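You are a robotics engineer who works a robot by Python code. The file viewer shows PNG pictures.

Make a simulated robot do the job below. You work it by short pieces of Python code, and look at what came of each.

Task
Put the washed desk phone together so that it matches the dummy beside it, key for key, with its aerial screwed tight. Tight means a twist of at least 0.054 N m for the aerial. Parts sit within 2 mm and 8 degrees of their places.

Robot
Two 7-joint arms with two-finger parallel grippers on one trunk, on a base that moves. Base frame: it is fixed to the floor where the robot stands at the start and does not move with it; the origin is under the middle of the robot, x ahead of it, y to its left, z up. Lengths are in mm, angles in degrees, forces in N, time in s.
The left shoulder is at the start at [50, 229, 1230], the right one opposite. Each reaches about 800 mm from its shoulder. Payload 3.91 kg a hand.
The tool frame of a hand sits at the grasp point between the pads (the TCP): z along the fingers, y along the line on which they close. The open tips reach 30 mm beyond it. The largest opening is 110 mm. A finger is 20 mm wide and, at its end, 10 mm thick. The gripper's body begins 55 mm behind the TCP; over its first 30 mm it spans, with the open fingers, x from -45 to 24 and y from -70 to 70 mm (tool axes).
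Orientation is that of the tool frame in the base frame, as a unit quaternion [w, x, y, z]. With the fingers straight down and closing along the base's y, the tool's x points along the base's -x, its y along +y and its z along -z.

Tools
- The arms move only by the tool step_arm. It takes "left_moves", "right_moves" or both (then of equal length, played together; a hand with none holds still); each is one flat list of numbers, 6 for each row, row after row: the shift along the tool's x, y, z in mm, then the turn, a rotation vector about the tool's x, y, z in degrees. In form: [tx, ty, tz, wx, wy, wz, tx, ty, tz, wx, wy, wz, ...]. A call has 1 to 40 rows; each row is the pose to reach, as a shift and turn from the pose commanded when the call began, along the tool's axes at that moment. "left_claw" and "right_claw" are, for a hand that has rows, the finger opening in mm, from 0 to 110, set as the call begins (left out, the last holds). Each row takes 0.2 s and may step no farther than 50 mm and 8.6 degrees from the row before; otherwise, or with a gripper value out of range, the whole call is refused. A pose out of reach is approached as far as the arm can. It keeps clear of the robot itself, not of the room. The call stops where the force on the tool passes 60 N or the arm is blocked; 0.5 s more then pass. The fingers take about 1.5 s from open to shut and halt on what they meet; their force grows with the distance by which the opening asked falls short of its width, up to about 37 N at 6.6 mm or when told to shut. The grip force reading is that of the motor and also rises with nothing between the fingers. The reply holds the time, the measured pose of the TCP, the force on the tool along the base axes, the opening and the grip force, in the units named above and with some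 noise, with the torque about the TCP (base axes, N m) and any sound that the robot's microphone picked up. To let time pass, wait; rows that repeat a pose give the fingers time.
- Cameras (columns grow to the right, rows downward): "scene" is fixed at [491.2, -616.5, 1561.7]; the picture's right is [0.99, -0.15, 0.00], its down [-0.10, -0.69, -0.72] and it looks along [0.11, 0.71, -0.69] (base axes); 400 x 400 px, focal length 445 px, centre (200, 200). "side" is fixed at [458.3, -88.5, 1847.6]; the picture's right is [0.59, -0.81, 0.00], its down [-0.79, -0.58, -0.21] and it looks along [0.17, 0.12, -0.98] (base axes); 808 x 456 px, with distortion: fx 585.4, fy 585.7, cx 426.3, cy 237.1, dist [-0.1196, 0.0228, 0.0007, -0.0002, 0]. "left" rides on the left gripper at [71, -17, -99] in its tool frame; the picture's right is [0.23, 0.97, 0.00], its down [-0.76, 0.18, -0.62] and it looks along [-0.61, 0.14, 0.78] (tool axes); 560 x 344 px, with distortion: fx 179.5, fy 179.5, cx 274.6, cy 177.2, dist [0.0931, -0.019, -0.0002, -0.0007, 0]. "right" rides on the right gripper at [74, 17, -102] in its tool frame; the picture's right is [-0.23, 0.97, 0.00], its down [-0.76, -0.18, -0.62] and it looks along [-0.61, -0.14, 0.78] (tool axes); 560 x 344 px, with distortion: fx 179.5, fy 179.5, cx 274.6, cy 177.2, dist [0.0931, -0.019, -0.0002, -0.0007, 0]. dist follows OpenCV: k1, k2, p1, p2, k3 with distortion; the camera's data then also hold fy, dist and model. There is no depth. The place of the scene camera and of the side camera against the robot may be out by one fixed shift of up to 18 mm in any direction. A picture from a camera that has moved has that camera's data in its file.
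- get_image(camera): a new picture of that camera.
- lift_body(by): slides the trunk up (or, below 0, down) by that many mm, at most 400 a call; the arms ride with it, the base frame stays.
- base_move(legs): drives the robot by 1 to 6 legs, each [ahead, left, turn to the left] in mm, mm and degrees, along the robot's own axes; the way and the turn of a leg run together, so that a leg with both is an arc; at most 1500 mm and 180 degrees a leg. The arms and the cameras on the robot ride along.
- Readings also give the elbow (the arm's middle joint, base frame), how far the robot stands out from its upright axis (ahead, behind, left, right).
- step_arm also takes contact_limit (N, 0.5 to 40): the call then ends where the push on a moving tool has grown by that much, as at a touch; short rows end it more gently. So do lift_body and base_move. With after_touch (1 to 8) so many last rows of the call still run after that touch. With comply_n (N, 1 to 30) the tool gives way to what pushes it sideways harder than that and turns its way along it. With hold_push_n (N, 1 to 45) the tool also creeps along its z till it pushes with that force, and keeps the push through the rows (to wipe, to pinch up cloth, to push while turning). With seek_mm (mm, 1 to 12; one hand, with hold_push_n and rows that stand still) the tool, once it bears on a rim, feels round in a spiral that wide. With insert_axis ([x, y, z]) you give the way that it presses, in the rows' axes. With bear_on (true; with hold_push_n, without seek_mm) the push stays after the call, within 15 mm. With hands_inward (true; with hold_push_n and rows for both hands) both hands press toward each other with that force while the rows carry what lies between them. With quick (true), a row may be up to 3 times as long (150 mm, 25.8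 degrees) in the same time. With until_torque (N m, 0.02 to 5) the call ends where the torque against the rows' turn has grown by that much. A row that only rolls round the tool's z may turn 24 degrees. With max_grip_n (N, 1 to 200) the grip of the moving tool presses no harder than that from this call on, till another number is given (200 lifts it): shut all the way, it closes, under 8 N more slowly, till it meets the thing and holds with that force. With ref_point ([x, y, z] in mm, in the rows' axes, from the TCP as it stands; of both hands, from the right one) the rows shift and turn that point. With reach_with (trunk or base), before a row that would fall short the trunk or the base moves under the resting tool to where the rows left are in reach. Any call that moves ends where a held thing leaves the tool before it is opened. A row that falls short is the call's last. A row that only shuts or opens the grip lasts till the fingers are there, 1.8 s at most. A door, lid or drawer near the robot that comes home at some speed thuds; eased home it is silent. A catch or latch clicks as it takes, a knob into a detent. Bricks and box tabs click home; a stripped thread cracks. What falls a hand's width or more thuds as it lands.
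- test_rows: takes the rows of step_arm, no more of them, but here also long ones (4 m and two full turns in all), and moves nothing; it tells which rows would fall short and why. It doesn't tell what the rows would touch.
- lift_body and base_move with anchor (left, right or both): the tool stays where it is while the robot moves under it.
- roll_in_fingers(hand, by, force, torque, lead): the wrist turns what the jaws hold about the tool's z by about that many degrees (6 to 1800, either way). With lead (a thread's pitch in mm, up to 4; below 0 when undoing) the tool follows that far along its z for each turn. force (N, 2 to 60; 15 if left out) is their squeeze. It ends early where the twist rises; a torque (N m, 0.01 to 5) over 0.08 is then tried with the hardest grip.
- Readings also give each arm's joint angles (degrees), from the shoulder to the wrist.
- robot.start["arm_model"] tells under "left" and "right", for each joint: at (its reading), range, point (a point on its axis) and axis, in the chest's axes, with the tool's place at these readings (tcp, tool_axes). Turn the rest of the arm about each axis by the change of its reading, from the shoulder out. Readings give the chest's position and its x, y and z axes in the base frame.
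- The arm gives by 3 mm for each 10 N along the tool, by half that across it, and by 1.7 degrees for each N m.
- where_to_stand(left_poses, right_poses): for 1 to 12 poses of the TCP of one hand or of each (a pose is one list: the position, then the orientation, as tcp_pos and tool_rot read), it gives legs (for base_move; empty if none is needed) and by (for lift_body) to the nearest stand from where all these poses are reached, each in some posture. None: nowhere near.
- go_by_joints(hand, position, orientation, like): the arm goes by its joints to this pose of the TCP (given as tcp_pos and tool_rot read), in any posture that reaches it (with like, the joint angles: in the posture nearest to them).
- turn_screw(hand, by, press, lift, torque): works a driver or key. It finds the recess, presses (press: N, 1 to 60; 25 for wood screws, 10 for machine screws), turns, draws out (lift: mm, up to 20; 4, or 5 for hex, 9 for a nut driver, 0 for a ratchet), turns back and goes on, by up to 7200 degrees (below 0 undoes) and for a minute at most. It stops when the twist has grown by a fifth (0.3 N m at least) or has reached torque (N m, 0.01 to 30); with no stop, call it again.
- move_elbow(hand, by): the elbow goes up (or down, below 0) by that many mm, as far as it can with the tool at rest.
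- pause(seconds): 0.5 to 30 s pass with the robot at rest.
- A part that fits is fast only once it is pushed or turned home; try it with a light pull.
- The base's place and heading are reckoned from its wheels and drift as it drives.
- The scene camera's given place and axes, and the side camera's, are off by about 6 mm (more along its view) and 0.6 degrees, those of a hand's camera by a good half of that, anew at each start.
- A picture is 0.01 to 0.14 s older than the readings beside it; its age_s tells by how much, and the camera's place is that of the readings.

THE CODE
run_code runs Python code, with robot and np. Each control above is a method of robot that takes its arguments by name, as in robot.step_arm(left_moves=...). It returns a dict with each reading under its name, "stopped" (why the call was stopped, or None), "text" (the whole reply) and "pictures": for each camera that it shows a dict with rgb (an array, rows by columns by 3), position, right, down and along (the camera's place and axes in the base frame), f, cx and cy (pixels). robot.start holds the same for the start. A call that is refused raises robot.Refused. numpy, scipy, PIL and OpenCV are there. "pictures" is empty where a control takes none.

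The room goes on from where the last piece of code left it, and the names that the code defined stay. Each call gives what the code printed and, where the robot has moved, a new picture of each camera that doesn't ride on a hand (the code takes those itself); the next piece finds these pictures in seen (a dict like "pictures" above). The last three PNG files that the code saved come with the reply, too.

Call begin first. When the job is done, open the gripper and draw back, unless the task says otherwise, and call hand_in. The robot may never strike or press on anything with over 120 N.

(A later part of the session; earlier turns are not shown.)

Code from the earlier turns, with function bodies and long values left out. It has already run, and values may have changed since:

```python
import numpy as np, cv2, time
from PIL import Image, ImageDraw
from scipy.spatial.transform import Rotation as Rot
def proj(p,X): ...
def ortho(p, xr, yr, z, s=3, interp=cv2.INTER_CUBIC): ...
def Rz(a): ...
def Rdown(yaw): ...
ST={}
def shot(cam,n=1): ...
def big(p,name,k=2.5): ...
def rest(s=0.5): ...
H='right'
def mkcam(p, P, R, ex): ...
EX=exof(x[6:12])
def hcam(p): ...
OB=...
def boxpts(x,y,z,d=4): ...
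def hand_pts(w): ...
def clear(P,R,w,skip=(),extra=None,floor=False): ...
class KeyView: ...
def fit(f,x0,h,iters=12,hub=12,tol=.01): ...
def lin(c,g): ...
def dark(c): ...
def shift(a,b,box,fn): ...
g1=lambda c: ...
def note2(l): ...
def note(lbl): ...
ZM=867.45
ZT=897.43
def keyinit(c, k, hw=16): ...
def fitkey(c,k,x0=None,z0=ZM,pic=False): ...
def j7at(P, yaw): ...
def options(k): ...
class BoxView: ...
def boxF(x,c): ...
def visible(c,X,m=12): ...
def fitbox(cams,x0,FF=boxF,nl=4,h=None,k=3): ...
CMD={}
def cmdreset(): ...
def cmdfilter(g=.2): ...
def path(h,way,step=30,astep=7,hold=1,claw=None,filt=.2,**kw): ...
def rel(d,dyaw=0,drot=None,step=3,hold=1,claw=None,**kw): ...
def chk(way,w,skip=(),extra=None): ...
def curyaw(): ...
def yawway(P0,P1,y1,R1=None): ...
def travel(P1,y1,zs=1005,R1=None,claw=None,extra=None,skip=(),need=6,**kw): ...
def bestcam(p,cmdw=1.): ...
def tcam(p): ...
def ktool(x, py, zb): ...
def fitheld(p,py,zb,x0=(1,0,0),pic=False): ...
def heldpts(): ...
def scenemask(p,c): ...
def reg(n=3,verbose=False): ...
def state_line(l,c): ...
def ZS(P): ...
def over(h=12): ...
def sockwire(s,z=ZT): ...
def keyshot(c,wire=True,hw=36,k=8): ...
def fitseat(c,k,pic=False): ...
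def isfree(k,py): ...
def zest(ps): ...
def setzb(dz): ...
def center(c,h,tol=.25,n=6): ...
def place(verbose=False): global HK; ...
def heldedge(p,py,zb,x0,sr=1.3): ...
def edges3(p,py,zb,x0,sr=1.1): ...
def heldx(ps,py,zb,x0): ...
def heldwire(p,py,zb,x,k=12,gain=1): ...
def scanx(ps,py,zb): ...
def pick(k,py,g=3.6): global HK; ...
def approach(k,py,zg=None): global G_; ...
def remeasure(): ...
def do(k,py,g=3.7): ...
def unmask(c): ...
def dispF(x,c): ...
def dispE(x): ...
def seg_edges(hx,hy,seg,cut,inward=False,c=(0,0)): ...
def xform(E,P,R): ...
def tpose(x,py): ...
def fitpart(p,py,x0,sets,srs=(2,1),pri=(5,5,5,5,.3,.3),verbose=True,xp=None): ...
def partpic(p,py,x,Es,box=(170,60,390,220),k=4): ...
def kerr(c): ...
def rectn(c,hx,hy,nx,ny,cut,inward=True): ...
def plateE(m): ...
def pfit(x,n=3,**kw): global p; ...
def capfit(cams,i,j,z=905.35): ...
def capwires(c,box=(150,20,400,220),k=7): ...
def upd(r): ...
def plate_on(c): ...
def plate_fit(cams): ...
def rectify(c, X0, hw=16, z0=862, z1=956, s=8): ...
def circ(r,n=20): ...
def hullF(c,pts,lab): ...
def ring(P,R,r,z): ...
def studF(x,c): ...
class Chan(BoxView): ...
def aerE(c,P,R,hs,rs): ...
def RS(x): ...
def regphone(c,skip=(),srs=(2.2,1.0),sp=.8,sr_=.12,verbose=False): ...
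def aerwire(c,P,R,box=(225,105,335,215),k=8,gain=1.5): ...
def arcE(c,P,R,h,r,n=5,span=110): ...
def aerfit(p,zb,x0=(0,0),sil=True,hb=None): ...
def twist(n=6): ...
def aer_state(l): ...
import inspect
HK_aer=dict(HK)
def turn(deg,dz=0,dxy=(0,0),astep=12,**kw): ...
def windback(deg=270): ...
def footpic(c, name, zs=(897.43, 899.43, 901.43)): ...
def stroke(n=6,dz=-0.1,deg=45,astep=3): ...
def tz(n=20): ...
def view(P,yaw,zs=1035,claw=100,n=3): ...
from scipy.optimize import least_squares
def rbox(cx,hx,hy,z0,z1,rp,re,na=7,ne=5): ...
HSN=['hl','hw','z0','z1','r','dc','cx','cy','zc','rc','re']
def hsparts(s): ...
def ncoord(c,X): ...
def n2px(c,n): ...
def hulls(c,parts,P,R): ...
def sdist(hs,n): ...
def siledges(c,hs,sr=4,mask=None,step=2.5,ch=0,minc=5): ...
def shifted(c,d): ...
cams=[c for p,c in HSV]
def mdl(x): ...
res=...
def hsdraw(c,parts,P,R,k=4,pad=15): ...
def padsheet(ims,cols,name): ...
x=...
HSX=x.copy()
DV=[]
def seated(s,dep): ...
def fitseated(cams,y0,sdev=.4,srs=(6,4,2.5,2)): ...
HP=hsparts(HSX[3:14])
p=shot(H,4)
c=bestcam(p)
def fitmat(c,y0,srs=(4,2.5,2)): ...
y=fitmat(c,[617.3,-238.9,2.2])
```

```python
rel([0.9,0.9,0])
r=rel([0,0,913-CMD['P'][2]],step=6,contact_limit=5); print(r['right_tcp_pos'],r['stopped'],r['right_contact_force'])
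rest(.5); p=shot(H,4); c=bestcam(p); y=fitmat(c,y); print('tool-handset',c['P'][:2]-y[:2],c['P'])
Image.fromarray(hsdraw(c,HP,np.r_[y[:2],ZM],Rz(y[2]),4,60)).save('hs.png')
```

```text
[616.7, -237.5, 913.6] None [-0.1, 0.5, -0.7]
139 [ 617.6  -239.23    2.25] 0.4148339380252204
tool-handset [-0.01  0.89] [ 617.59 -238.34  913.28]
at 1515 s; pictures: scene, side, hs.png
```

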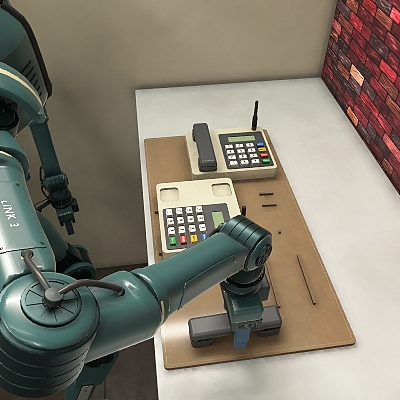

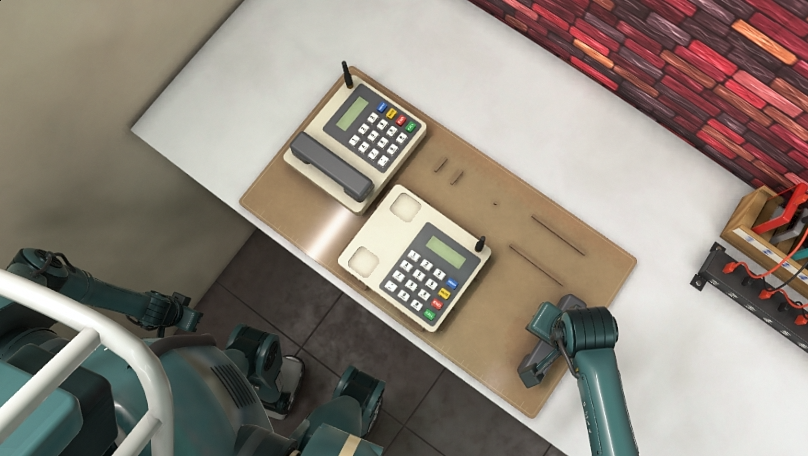

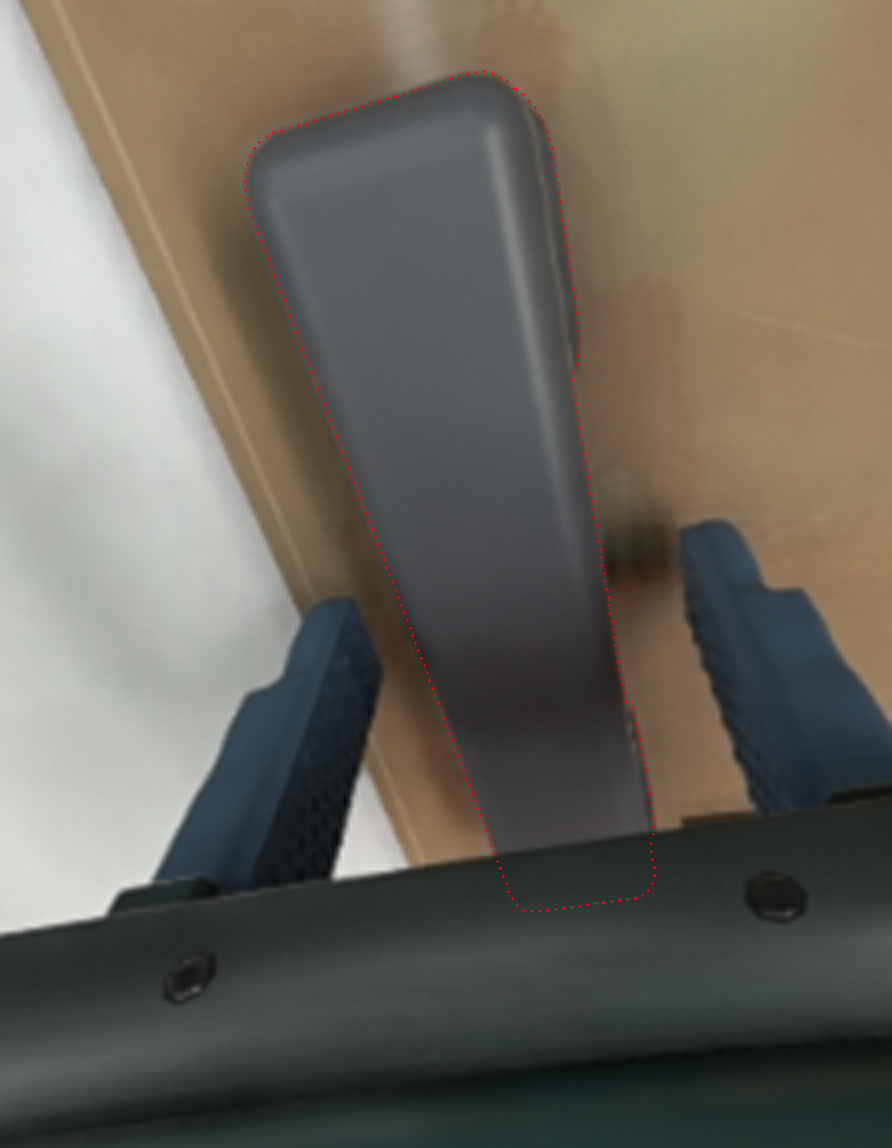

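```python
rel([0,-0.5,0])
r=rel([0,0,0],claw=0,hold=9,max_grip_n=25); print(r['right_gripper_width'],r['right_gripper_force'],r['right_contact_force'])
rest(.5); p=shot(H,4); c=bestcam(p); y=fitmat(c,y,(2.5,2)); print('tool-handset',c['P'][:2]-y[:2],c['P'])
Pk0=c['Rt'].T@(np.r_[y[:2],ZM]-c['P']); Rk0=c['Rt'].T@Rz(y[2]); print(Pk0,Rk0)
r=rel([0,0,30],step=5); T,F=twist(4); print(F,T,r['right_gripper_width'])
def fithand(p,Pk,Rk,sp=(1,.5,1),sa=(1,1.5,.7),srs=(3,2),draw=True):
    tc=mkcam(p,np.zeros(3),np.eye(3),EX); y=np.zeros(6); g=np.array([0,0,28.6])  # pivot at the bar's middle
    def m(y):
        R=Rot.from_rotvec(np.radians(y[3:])).as_matrix()@Rk; return Pk+y[:3]+Rk@g-R@g,R
    for sr in srs:
        E=siledges(tc,hulls(tc,HP,*m(y)),sr)
        o=least_squares(lambda y: np.r_[sdist(hulls(tc,HP,*m(y)),E)*179.5/.8,y[:3]/sp,y[3:]/sa],y,loss='soft_l1',max_nfev=20,x_scale='jac'); y=o.x
    sd=np.sqrt(np.diag(np.linalg.inv(o.jac.T@o.jac)))
    print(len(E),'d',y,'sd',sd,np.std(o.fun)); P,R=m(y)
    if draw: Image.fromarray(hsdraw(tc,HP,P,R,4,60)).save('hs.png')
    return P,R
p=shot(H,4); Pk,Rk=fithand(p,Pk0,Rk0); print(Pk,Rk)
print(HK_aer.keys(),HK_aer['T'])
```

```text
37.5 22.1 [0.1, 0.3, -0.7]
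99 [ 617.75 -238.71    2.28] 0.4048410903964397
tool-handset [-0.31 -0.38] [ 617.44 -239.09  912.72]
[-0.34  0.29 45.27] [[-1.  0.  0.]
 [ 0.  1.  0.]
 [-0.  0. -1.]]
[-0.11 -0.04 -1.21] [-0.   -0.01 -0.  ] 37.5
122 d [ 0.1  -0.03 -0.43 -0.31 -1.   -0.09] sd [0.07 0.16 0.56 0.69 0.65 0.2 ] 0.23645832864046376
[-0.75  0.42 44.84] [[-1.    0.    0.02]
 [ 0.    1.   -0.  ]
 [-0.02 -0.   -1.  ]]
dict_keys(['k', 'py', 'Pk', 'Rk', 'T', 'pts']) [666.85 -54.5  904.03]
at 1523 s; pictures: scene, side, hs.png
```

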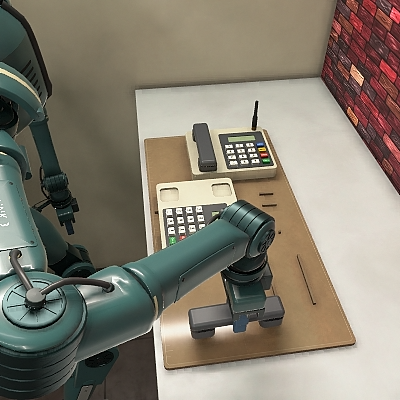

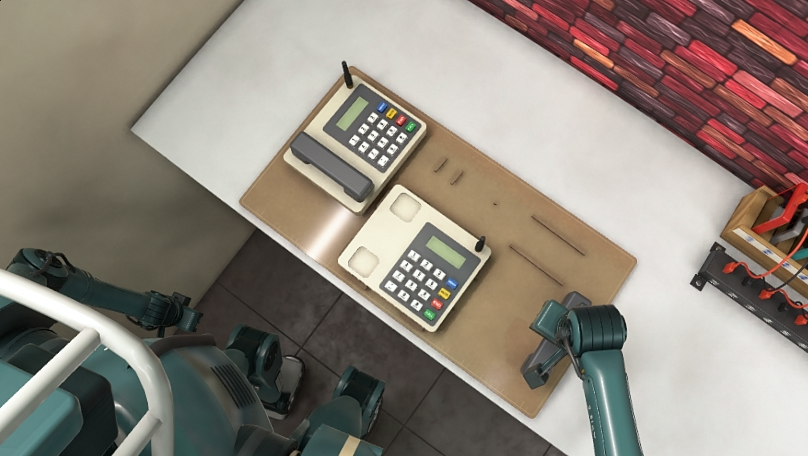

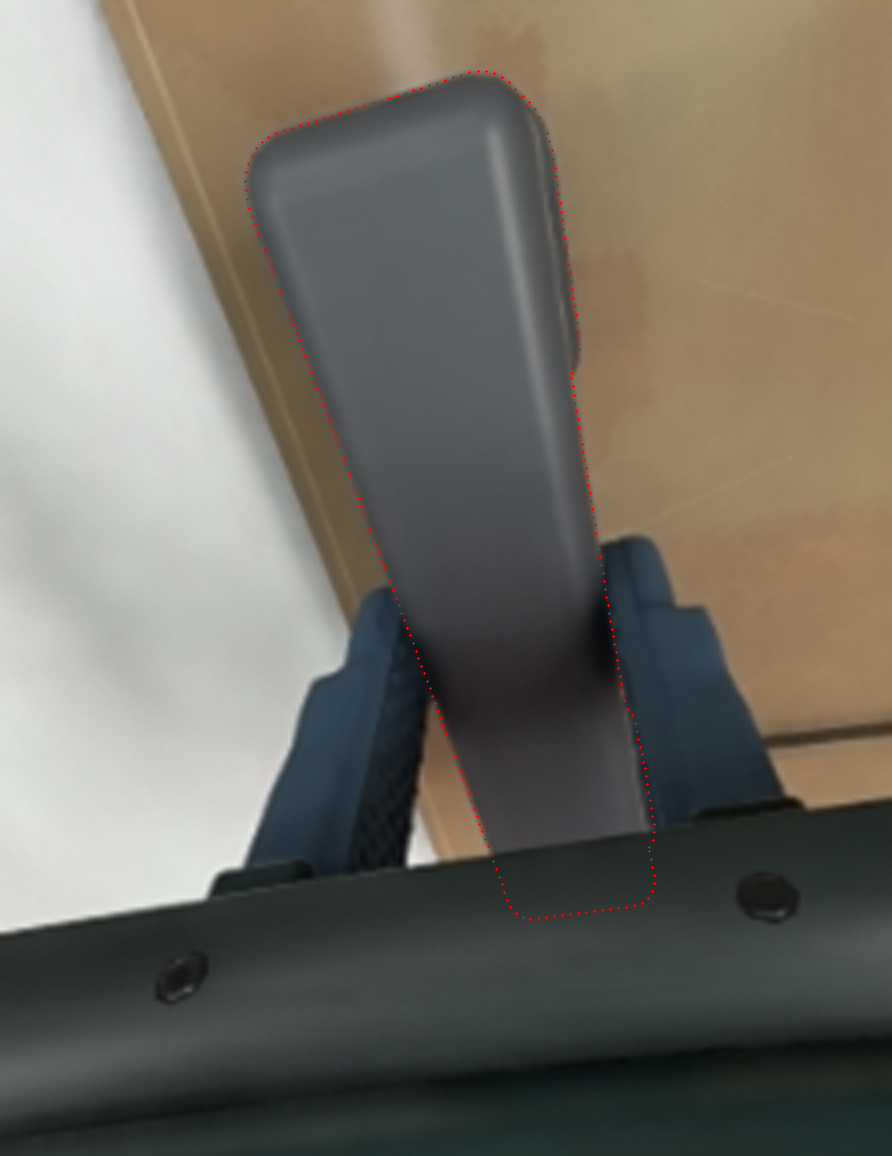

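```python
Pk=np.array([-0.3,0.15,45.2]); Rk=np.diag([-1.,1,-1])
pts=np.vstack(HP)@Rk.T+Pk
HK={'k':'hs','py':0,'Pk':Pk,'Rk':Rk,'T':np.array([593.71,85.3,891.5]),'pts':pts}
hs_ob=OB.pop('hs')
ex=boxpts((-78,78),(-21,21),(0,37),8)@Rk.T+Pk
travel((593.4,85.15,965),0,zs=1055,extra=ex)
T,F=twist(2); print(F,ST['r']['right_gripper_width'],ST['r']['right_joint angles'])
c=reg(3,True); e,w=kerr(c); print(c['P'],e,w,c['n'],c['sd'])
fithand(c,Pk,Rk,sa=(.3,.3,.7),sp=(1,.5,.3))
big(c,'a1.png',3)
```

```text
[-0.14  0.02 -1.18] 37.5 [71.8, 36.6, -82.2, 111.0, -104.7, 92.3, -91.8]
reg n 44 med 0.03 d [ 0.6  -0.02 -0.05 -0.02  0.26  0.29] sd [0.1  0.26 0.35]
[593.37  83.08 965.24] [-0.2  -2.18 28.54] [-0.13  0.2   0.23] 44 [0.1  0.26 0.35 0.15 0.07 0.03]
117 d [ 0.07  0.05 -0.31 -0.49  0.75  0.35] sd [0.07 0.15 0.41 0.65 0.62 0.21] 0.6740073988277504
at 1529 s; pictures: scene, side, hs.png, a1.png
```

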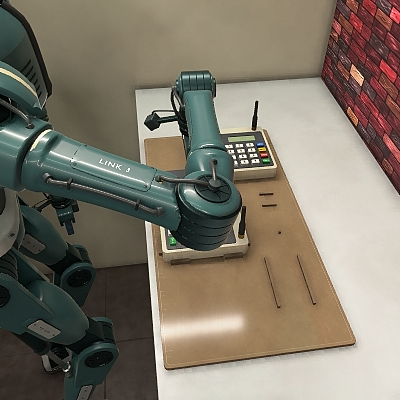

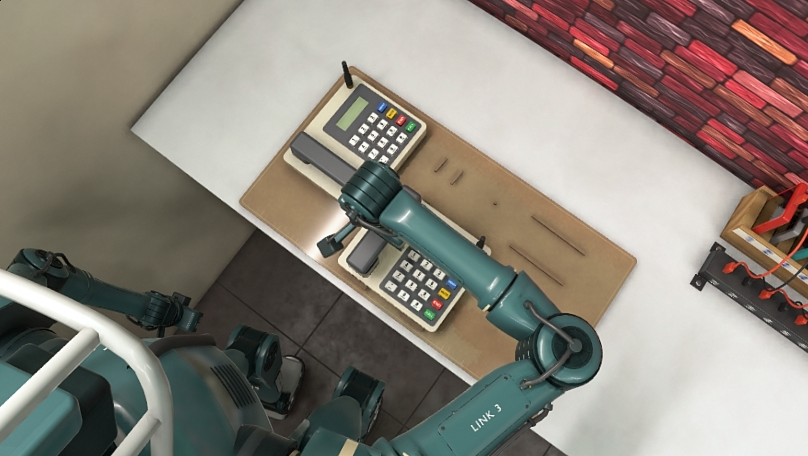

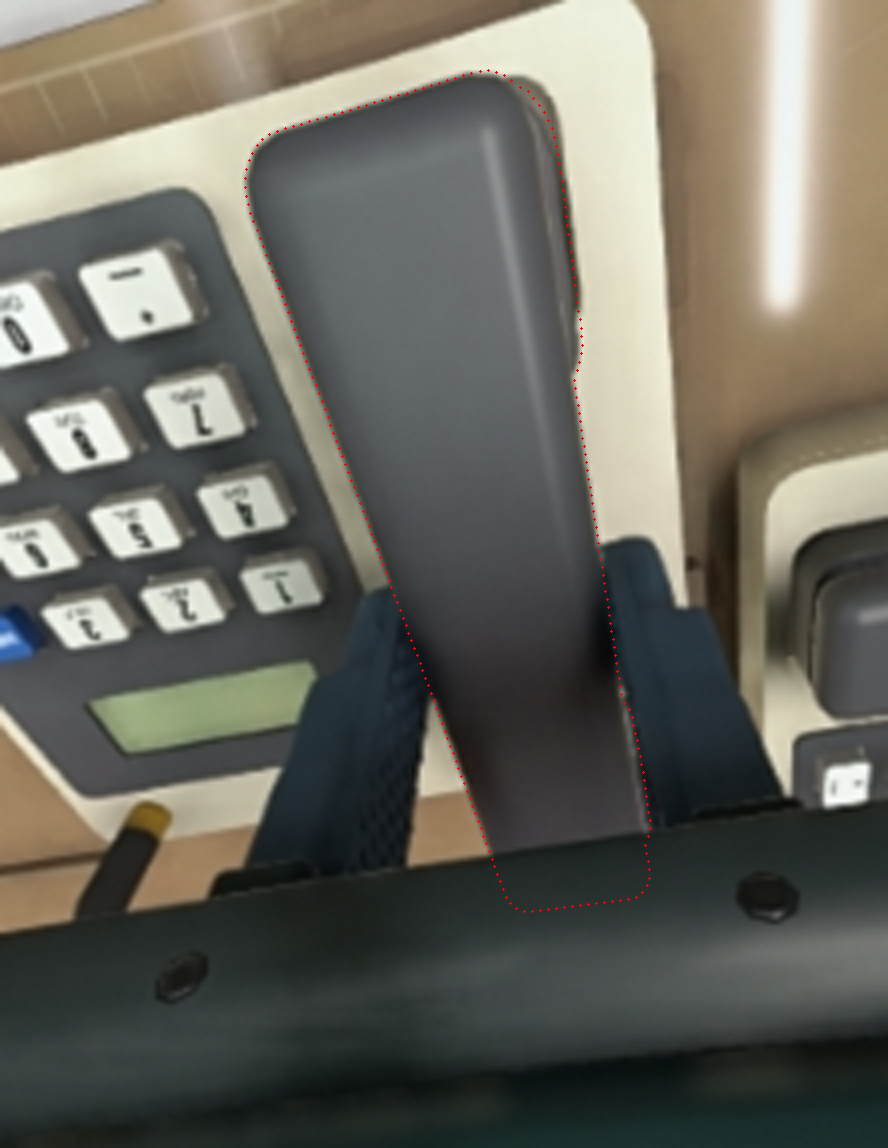

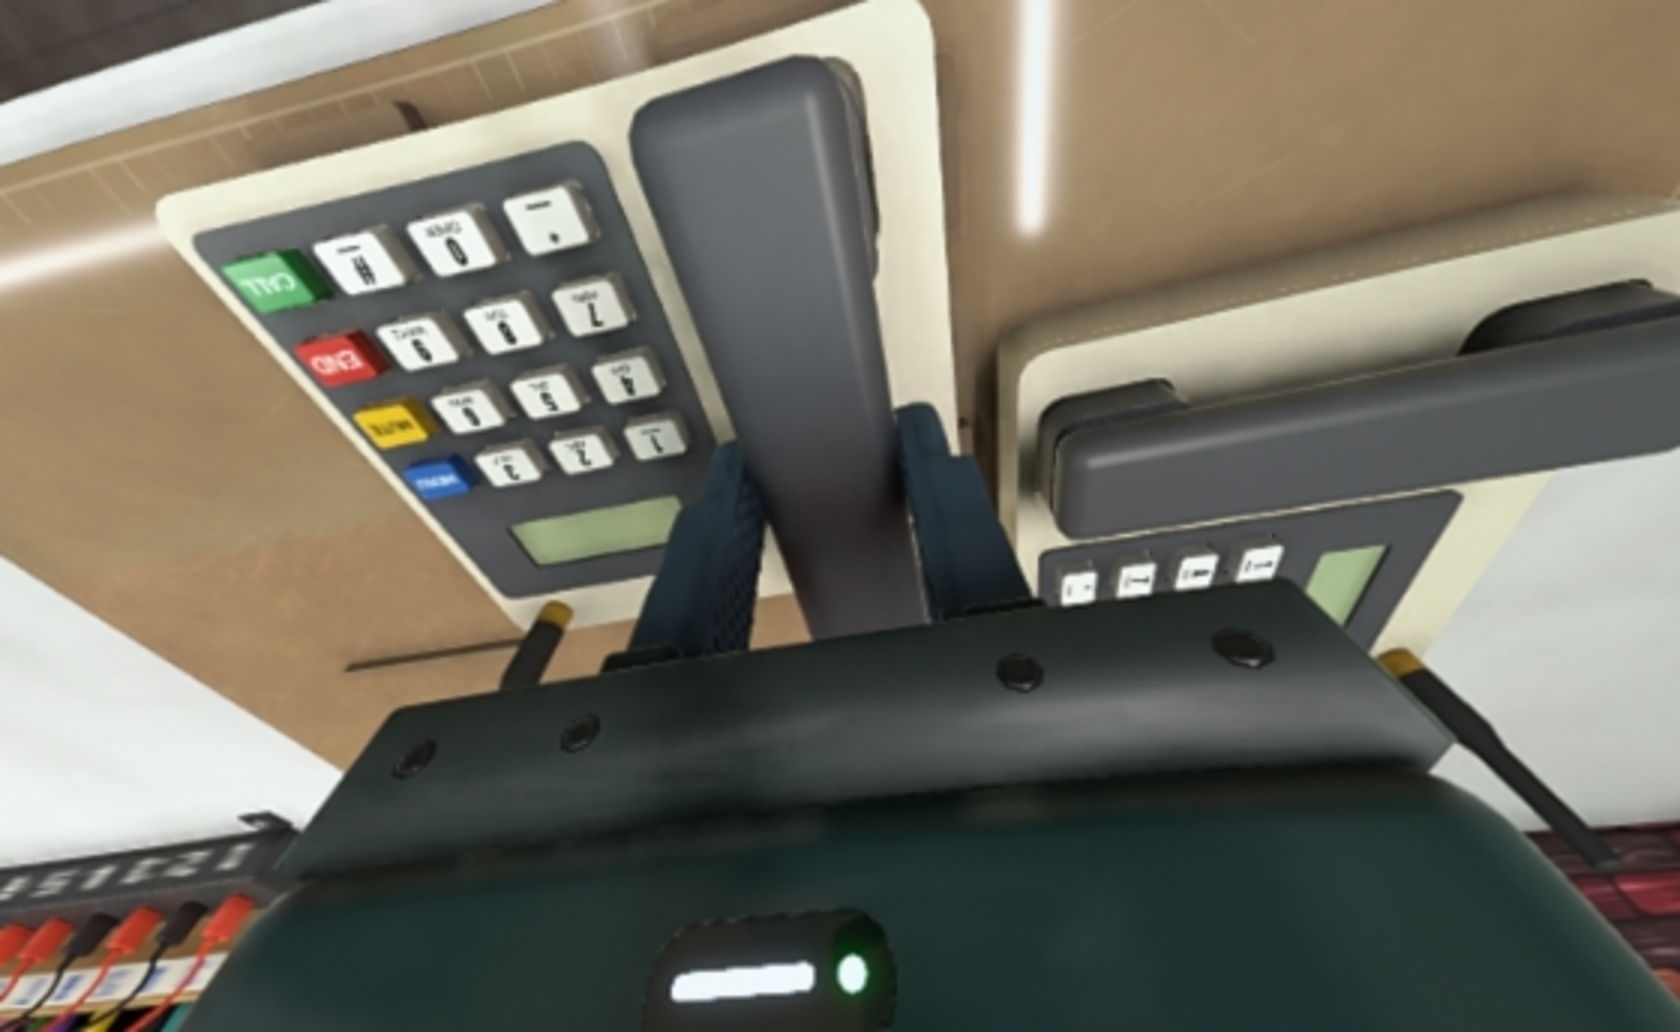

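```python
print(CMD['P'],ST['r']['right_tcp_pos'])
e,w=kerr(c); rel([-e[0],-e[1],12-e[2]],step=5,contact_limit=4,hold=3)
c=reg(3,True); print(kerr(c))
c=center(c,9,.3,5); print(c['n'],c['sd'],twist(2))
big(c,'a1.png',3)
```

```text
[593.28  84.9  964.98] [592.9, 83.8, 965.3]
reg n 44 med 0.04 d [ 0.72 -0.65 -0.64 -0.06  0.2   0.3 ] sd [0.08 0.22 0.38]
(array([-0.04,  1.66, 11.28]), array([-0.18,  0.22,  0.26]))
  centred in 4 [-0.01 -0.17  9.17] [0.84 0.11 0.24]
43 [0.07 0.22 0.36 0.15 0.05 0.02] (array([0.02, 0.01, 0.01]), array([-0.15,  0.15, -1.24]))
at 1536 s; pictures: scene, side, a1.png
```

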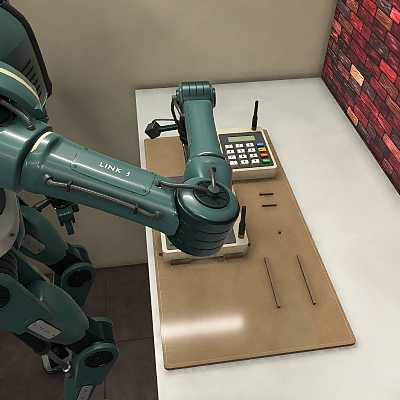

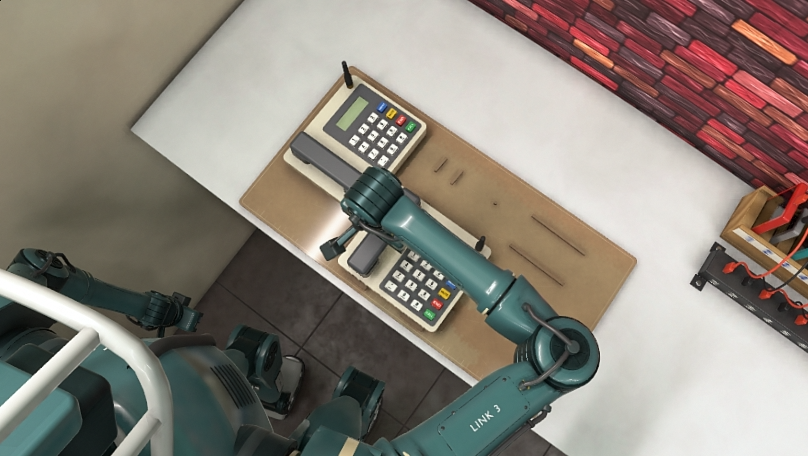

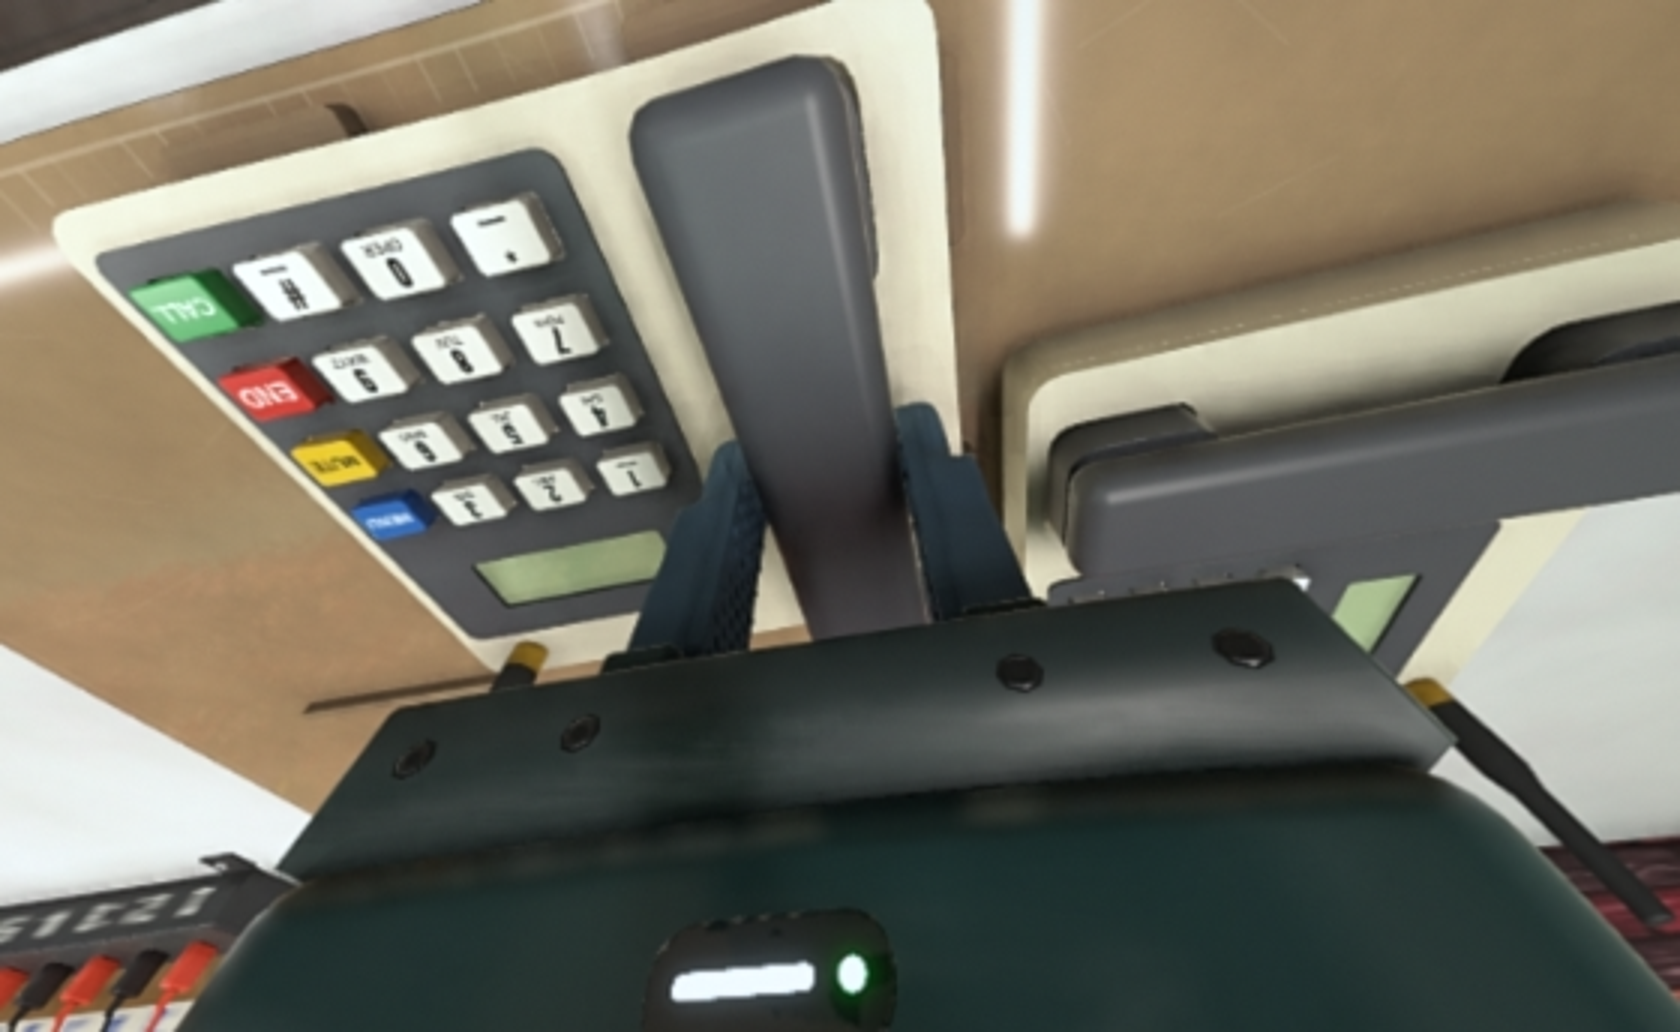

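```python
r=rel([0,0,-10.5],step=1,contact_limit=3,hold=1)
T,F=twist(3); c=reg(3); e,w=kerr(c); print('e',e,'w',w,'F',F,'T',T)
fithand(c,Pk,Rk,draw=False)
big(c,'a1.png',3)
```

```text
STOPPED: stopped in row 11 (right hand): the force on the tool changed by as much as was asked; the commanded pose now lies on the row's line, as far along as the tool got
e [0.27 0.02 0.39] w [ 0.88 -0.04  0.23] F [ 0.02  0.06 -0.01] T [-0.01  0.05  0.  ]
115 d [ 0.1  -0.   -0.13 -0.81  0.8   0.29] sd [0.07 0.17 0.58 0.8  0.73 0.22] 0.29469006413745286
at 1540 s; pictures: scene, side, a1.png
```

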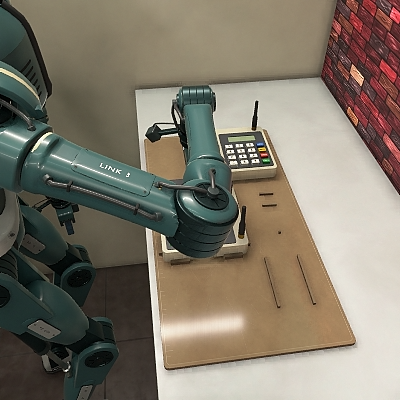

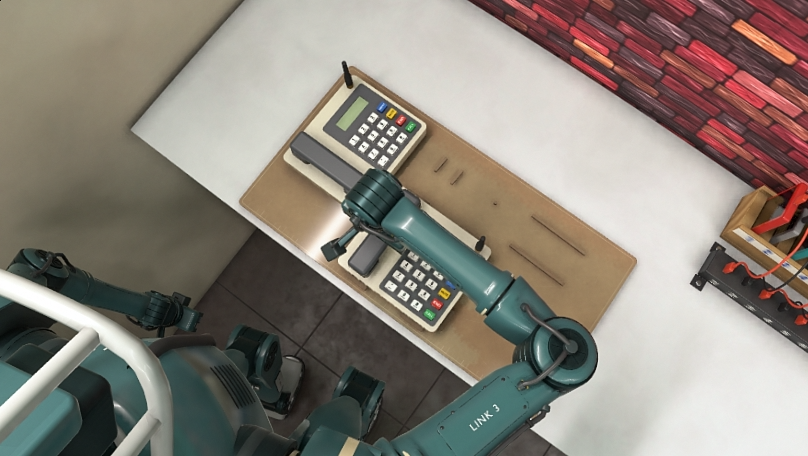

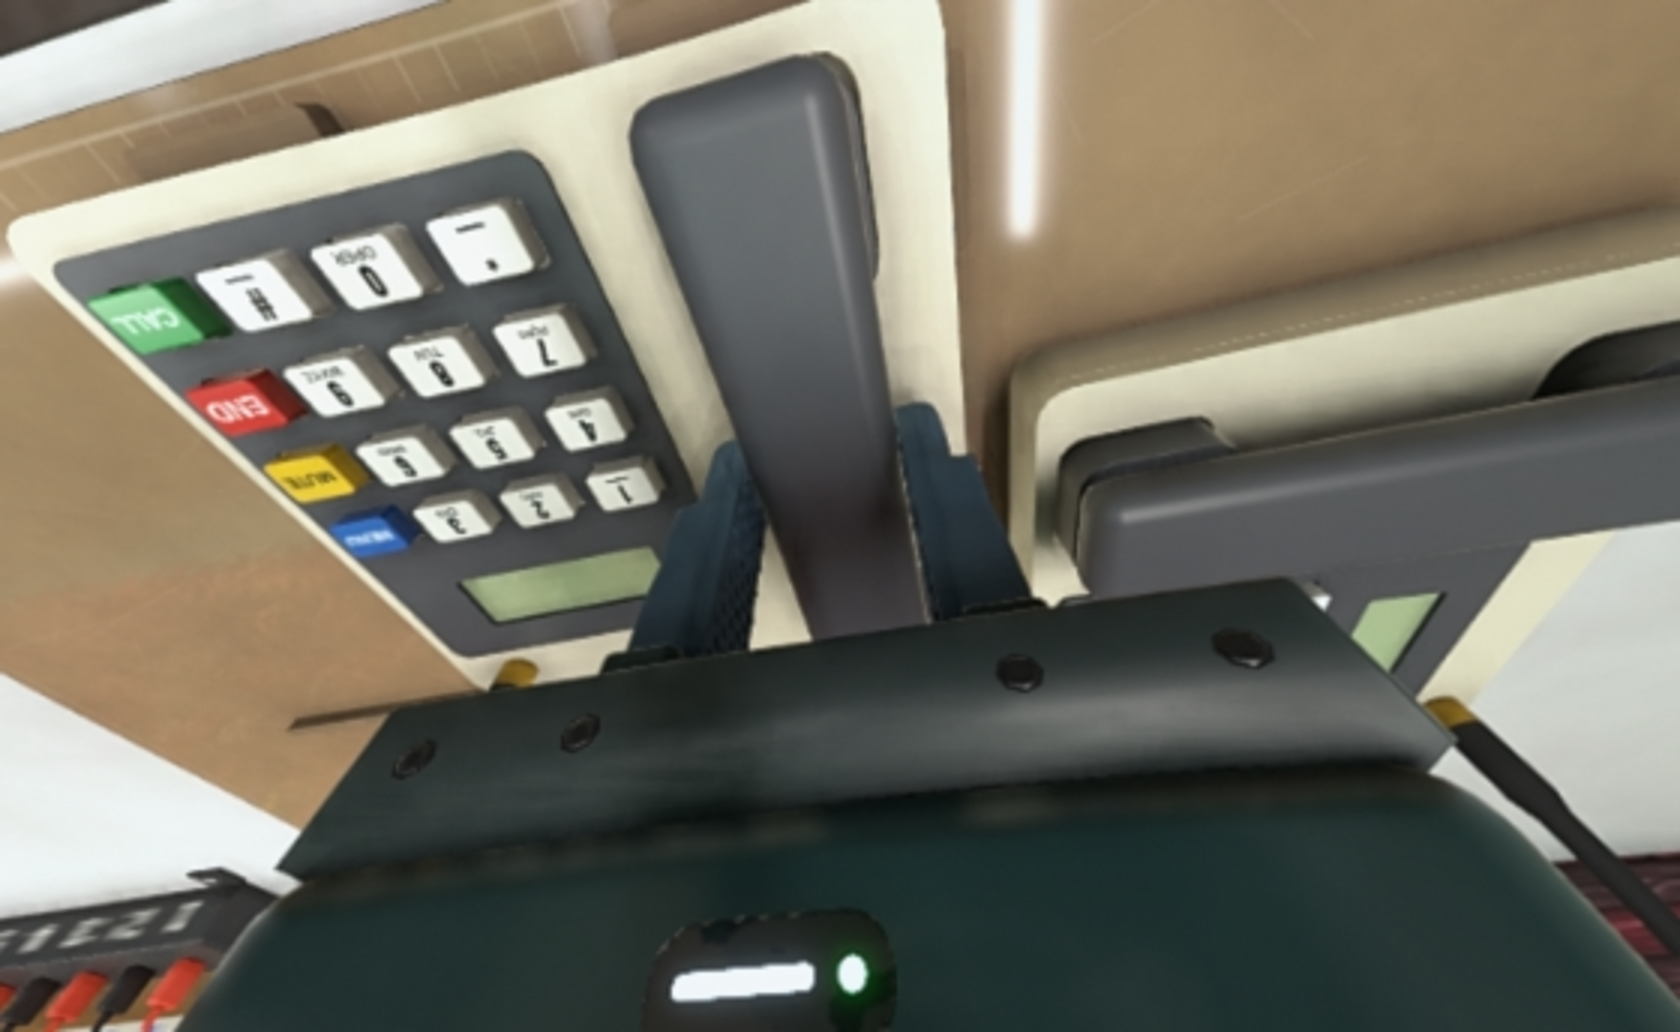

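```python
r=rel([0,0,0],claw=52,hold=6); print(r['right_gripper_width'],r['right_contact_force'])
HK={}
r=rel([0,0,60],step=6,contact_limit=4); print(r['right_tcp_pos'],r['stopped'])
OB['hs2']=(593.7,85.3,79,21,0,929)
HSHULL=np.vstack(HP)+[593.71,85.3,891.5]
_sm=scenemask
def scenemask(p,c):
    m=_sm(p,c)
    for pts in (HSHULL,boxpts((-7,7),(-7,7),(0,85),7)+[666.85,-54.5,ZT]):
        if ((pts-c['position'])@c['along']).min()<10: continue
        uv=proj(c,pts)
        if np.abs(uv).max()>3000: continue
        t=np.zeros_like(m); cv2.fillConvexPoly(t,cv2.convexHull(np.round(uv).astype(np.int32)),1); m[cv2.dilate(t,np.ones((3,3),np.uint8))>0]=0
    return m
FV=[]
for P,yaw in [((570,80,1020),0),((590,70,1025),-90),((590,70,1025),-255)]:
    travel(P,yaw,zs=1030,claw=100); rest(.5); c=reg(4); FV.append(c); print(c['P'],c['n'],c['sd'])
yh=fitseated(FV,[593.7,85.3,891.5,0],sdev=.2,srs=(3,2))
big(FV[1],'a1.png',3); big(FV[2],'a2.png',3)
```

```text
52.4 [-0.2, 0.0, -0.4]
[591.8, 85.6, 996.5] None
[ 569.42   78.72 1020.88] 45 [0.18 0.34 0.29 0.13 0.09 0.03]
[ 590.09   69.27 1024.96] 49 [0.4  0.18 0.17 0.08 0.14 0.04]
[ 590.96   69.41 1026.07] 43 [0.33 0.24 0.11 0.1  0.13 0.06]
3 [153, 149, 120] [594.32  84.97 891.49   0.05] 0.4126059948253978
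2 [155, 148, 121] [594.34  84.96 891.48   0.04] 0.41547399250165645
at 1559 s; pictures: scene, side, hs.png, a1.png, a2.png
```

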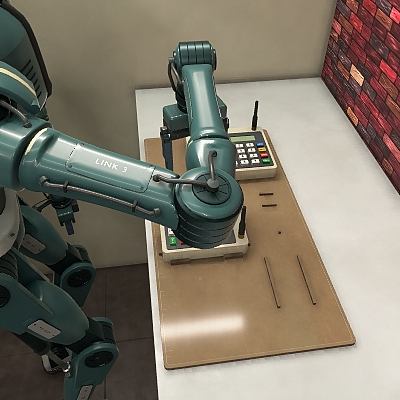

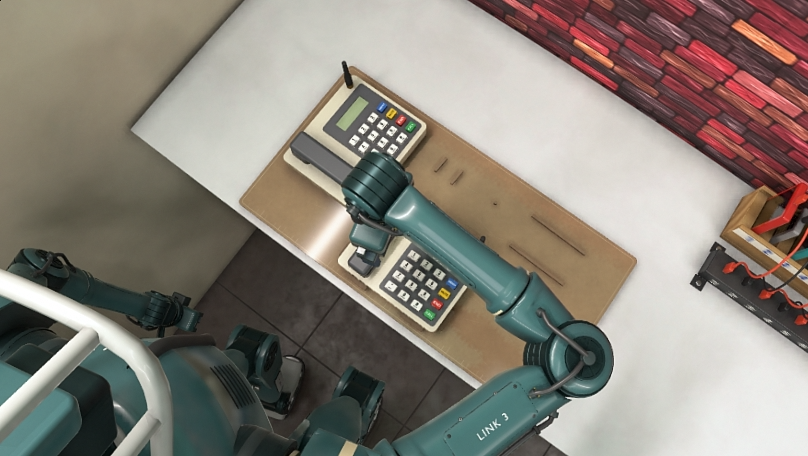

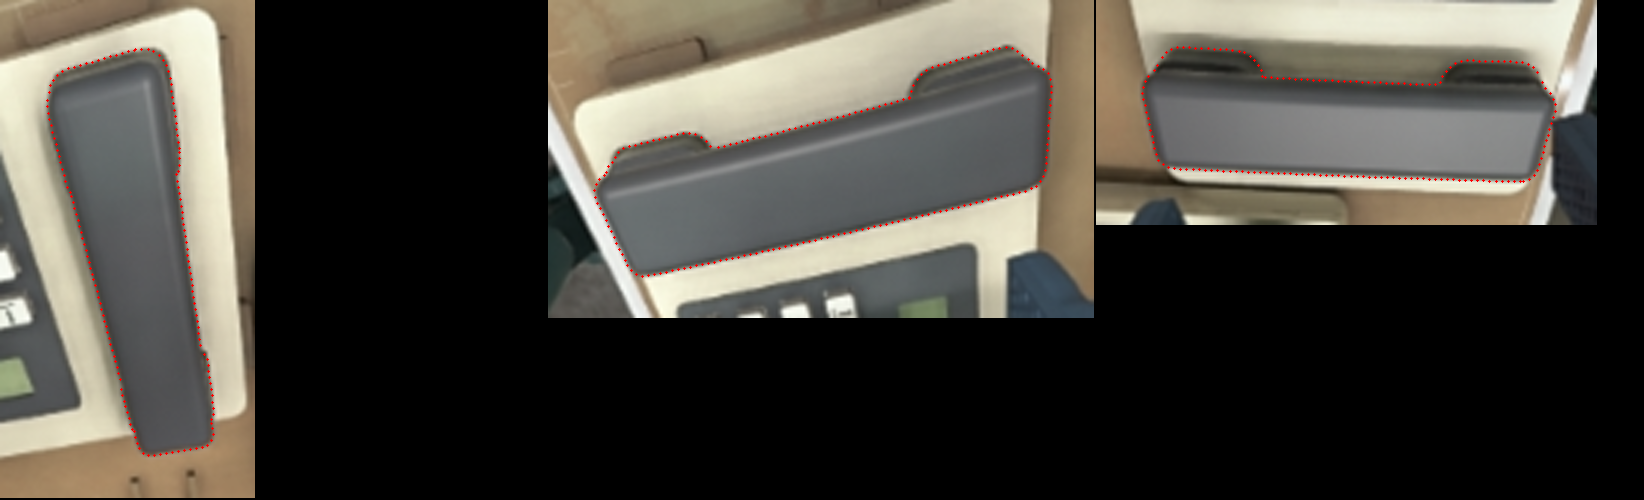

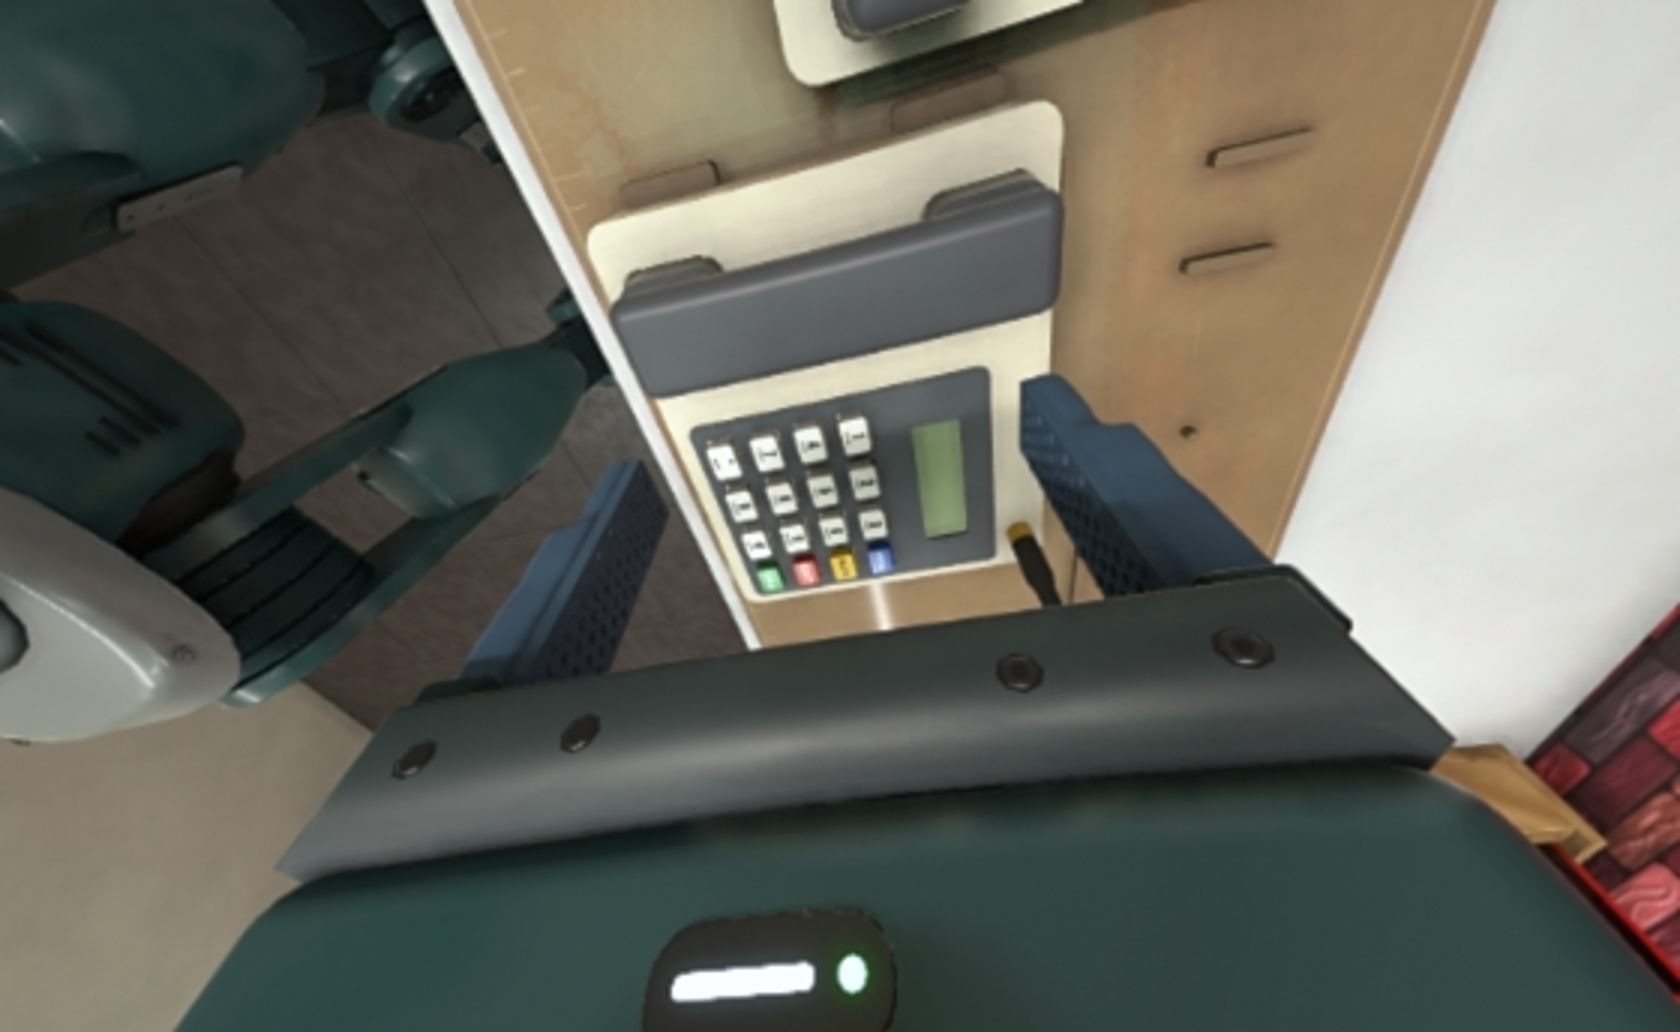

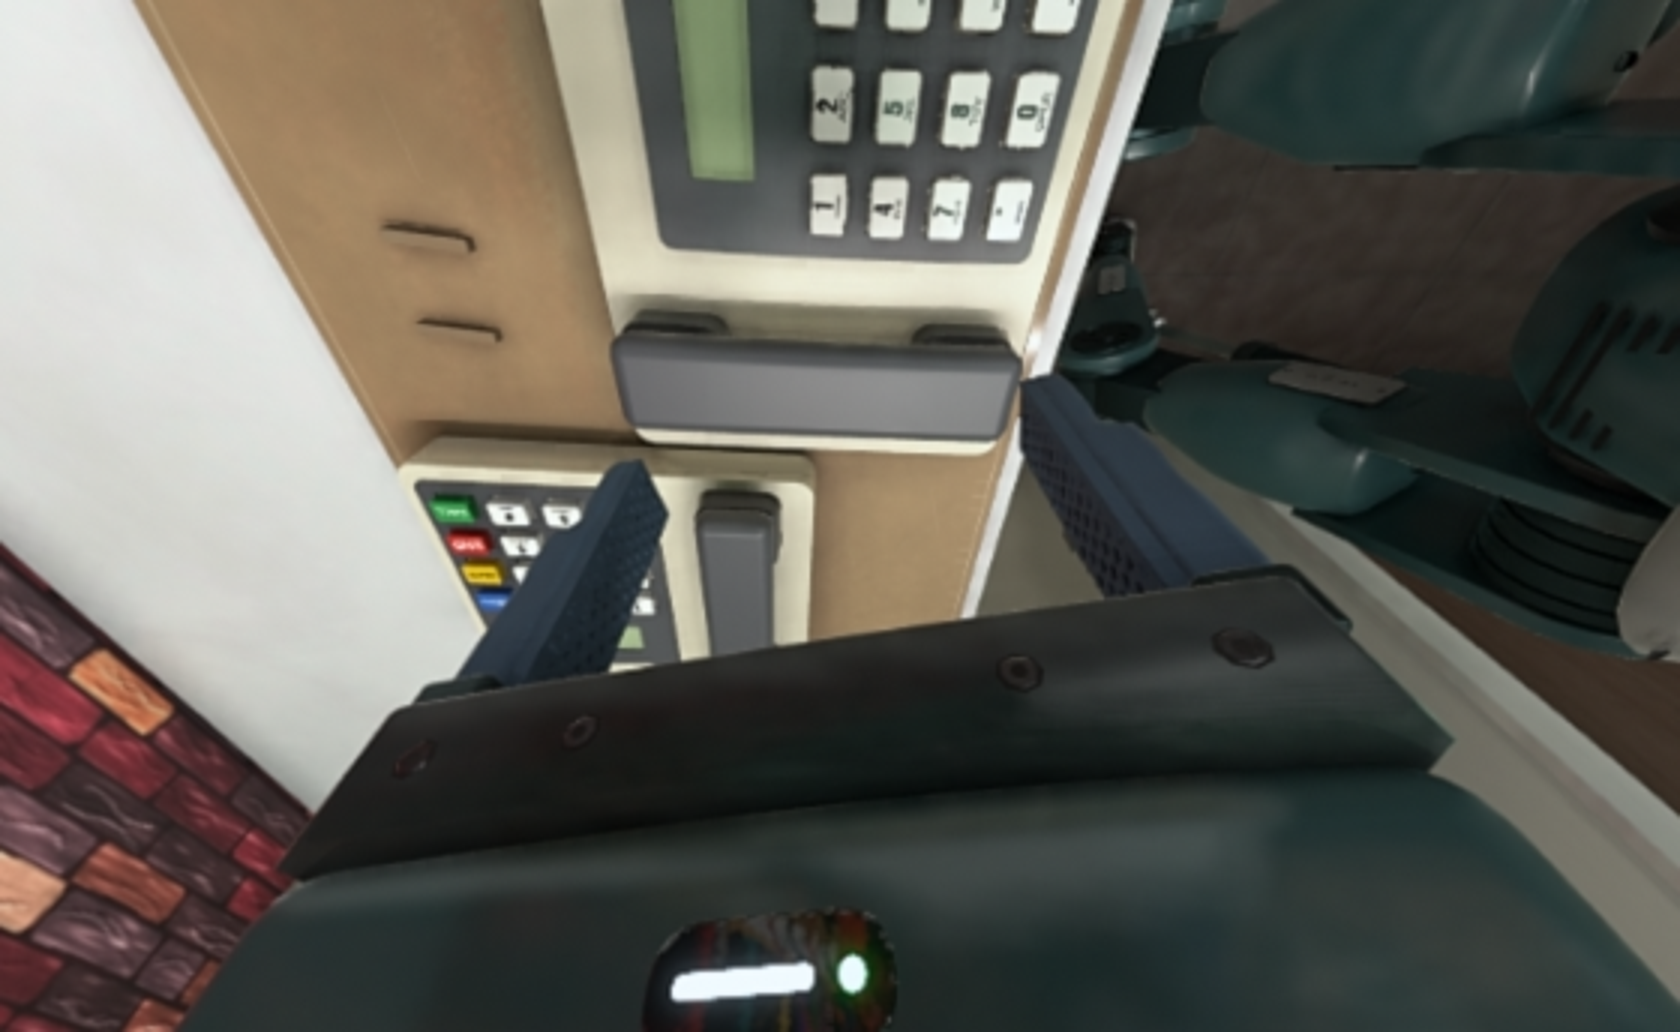

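```python
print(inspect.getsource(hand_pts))
for yaw in (0,-180):
    for xx in (615,620,625,630):
        print(yaw,xx,clear(np.array([xx,-14.55,930.]),Rdown(yaw),72,skip=('phone','plateon')), clear(np.array([xx,-14.55,930.]),Rdown(yaw),72,skip=[k for k in OB if k!='aer2']))
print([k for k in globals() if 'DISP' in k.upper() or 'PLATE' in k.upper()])
travel((590,-14.5,1030),0,zs=1030,claw=100); rest(.5); c=reg(4); print(c['P'],c['n']); FV.append(c)
Image.fromarray(ortho(c,(505,685),(-80,60),899.5,6)).save('o.png')
```

```text
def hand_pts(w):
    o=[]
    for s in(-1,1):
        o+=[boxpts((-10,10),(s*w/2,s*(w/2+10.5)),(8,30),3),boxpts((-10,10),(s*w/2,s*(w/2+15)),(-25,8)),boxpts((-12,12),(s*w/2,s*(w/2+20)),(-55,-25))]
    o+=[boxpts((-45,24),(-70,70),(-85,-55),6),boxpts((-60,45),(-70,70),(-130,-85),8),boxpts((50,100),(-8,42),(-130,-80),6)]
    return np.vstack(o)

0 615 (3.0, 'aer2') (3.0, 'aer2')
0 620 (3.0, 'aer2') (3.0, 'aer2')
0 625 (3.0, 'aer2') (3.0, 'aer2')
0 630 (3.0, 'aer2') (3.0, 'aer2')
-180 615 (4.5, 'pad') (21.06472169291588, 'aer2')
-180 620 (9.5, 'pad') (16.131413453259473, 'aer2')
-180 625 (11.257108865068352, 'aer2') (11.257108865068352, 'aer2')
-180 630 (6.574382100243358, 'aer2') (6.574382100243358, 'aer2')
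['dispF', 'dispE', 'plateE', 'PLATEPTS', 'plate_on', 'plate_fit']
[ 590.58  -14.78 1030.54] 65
at 1569 s; pictures: scene, side, o.png
```

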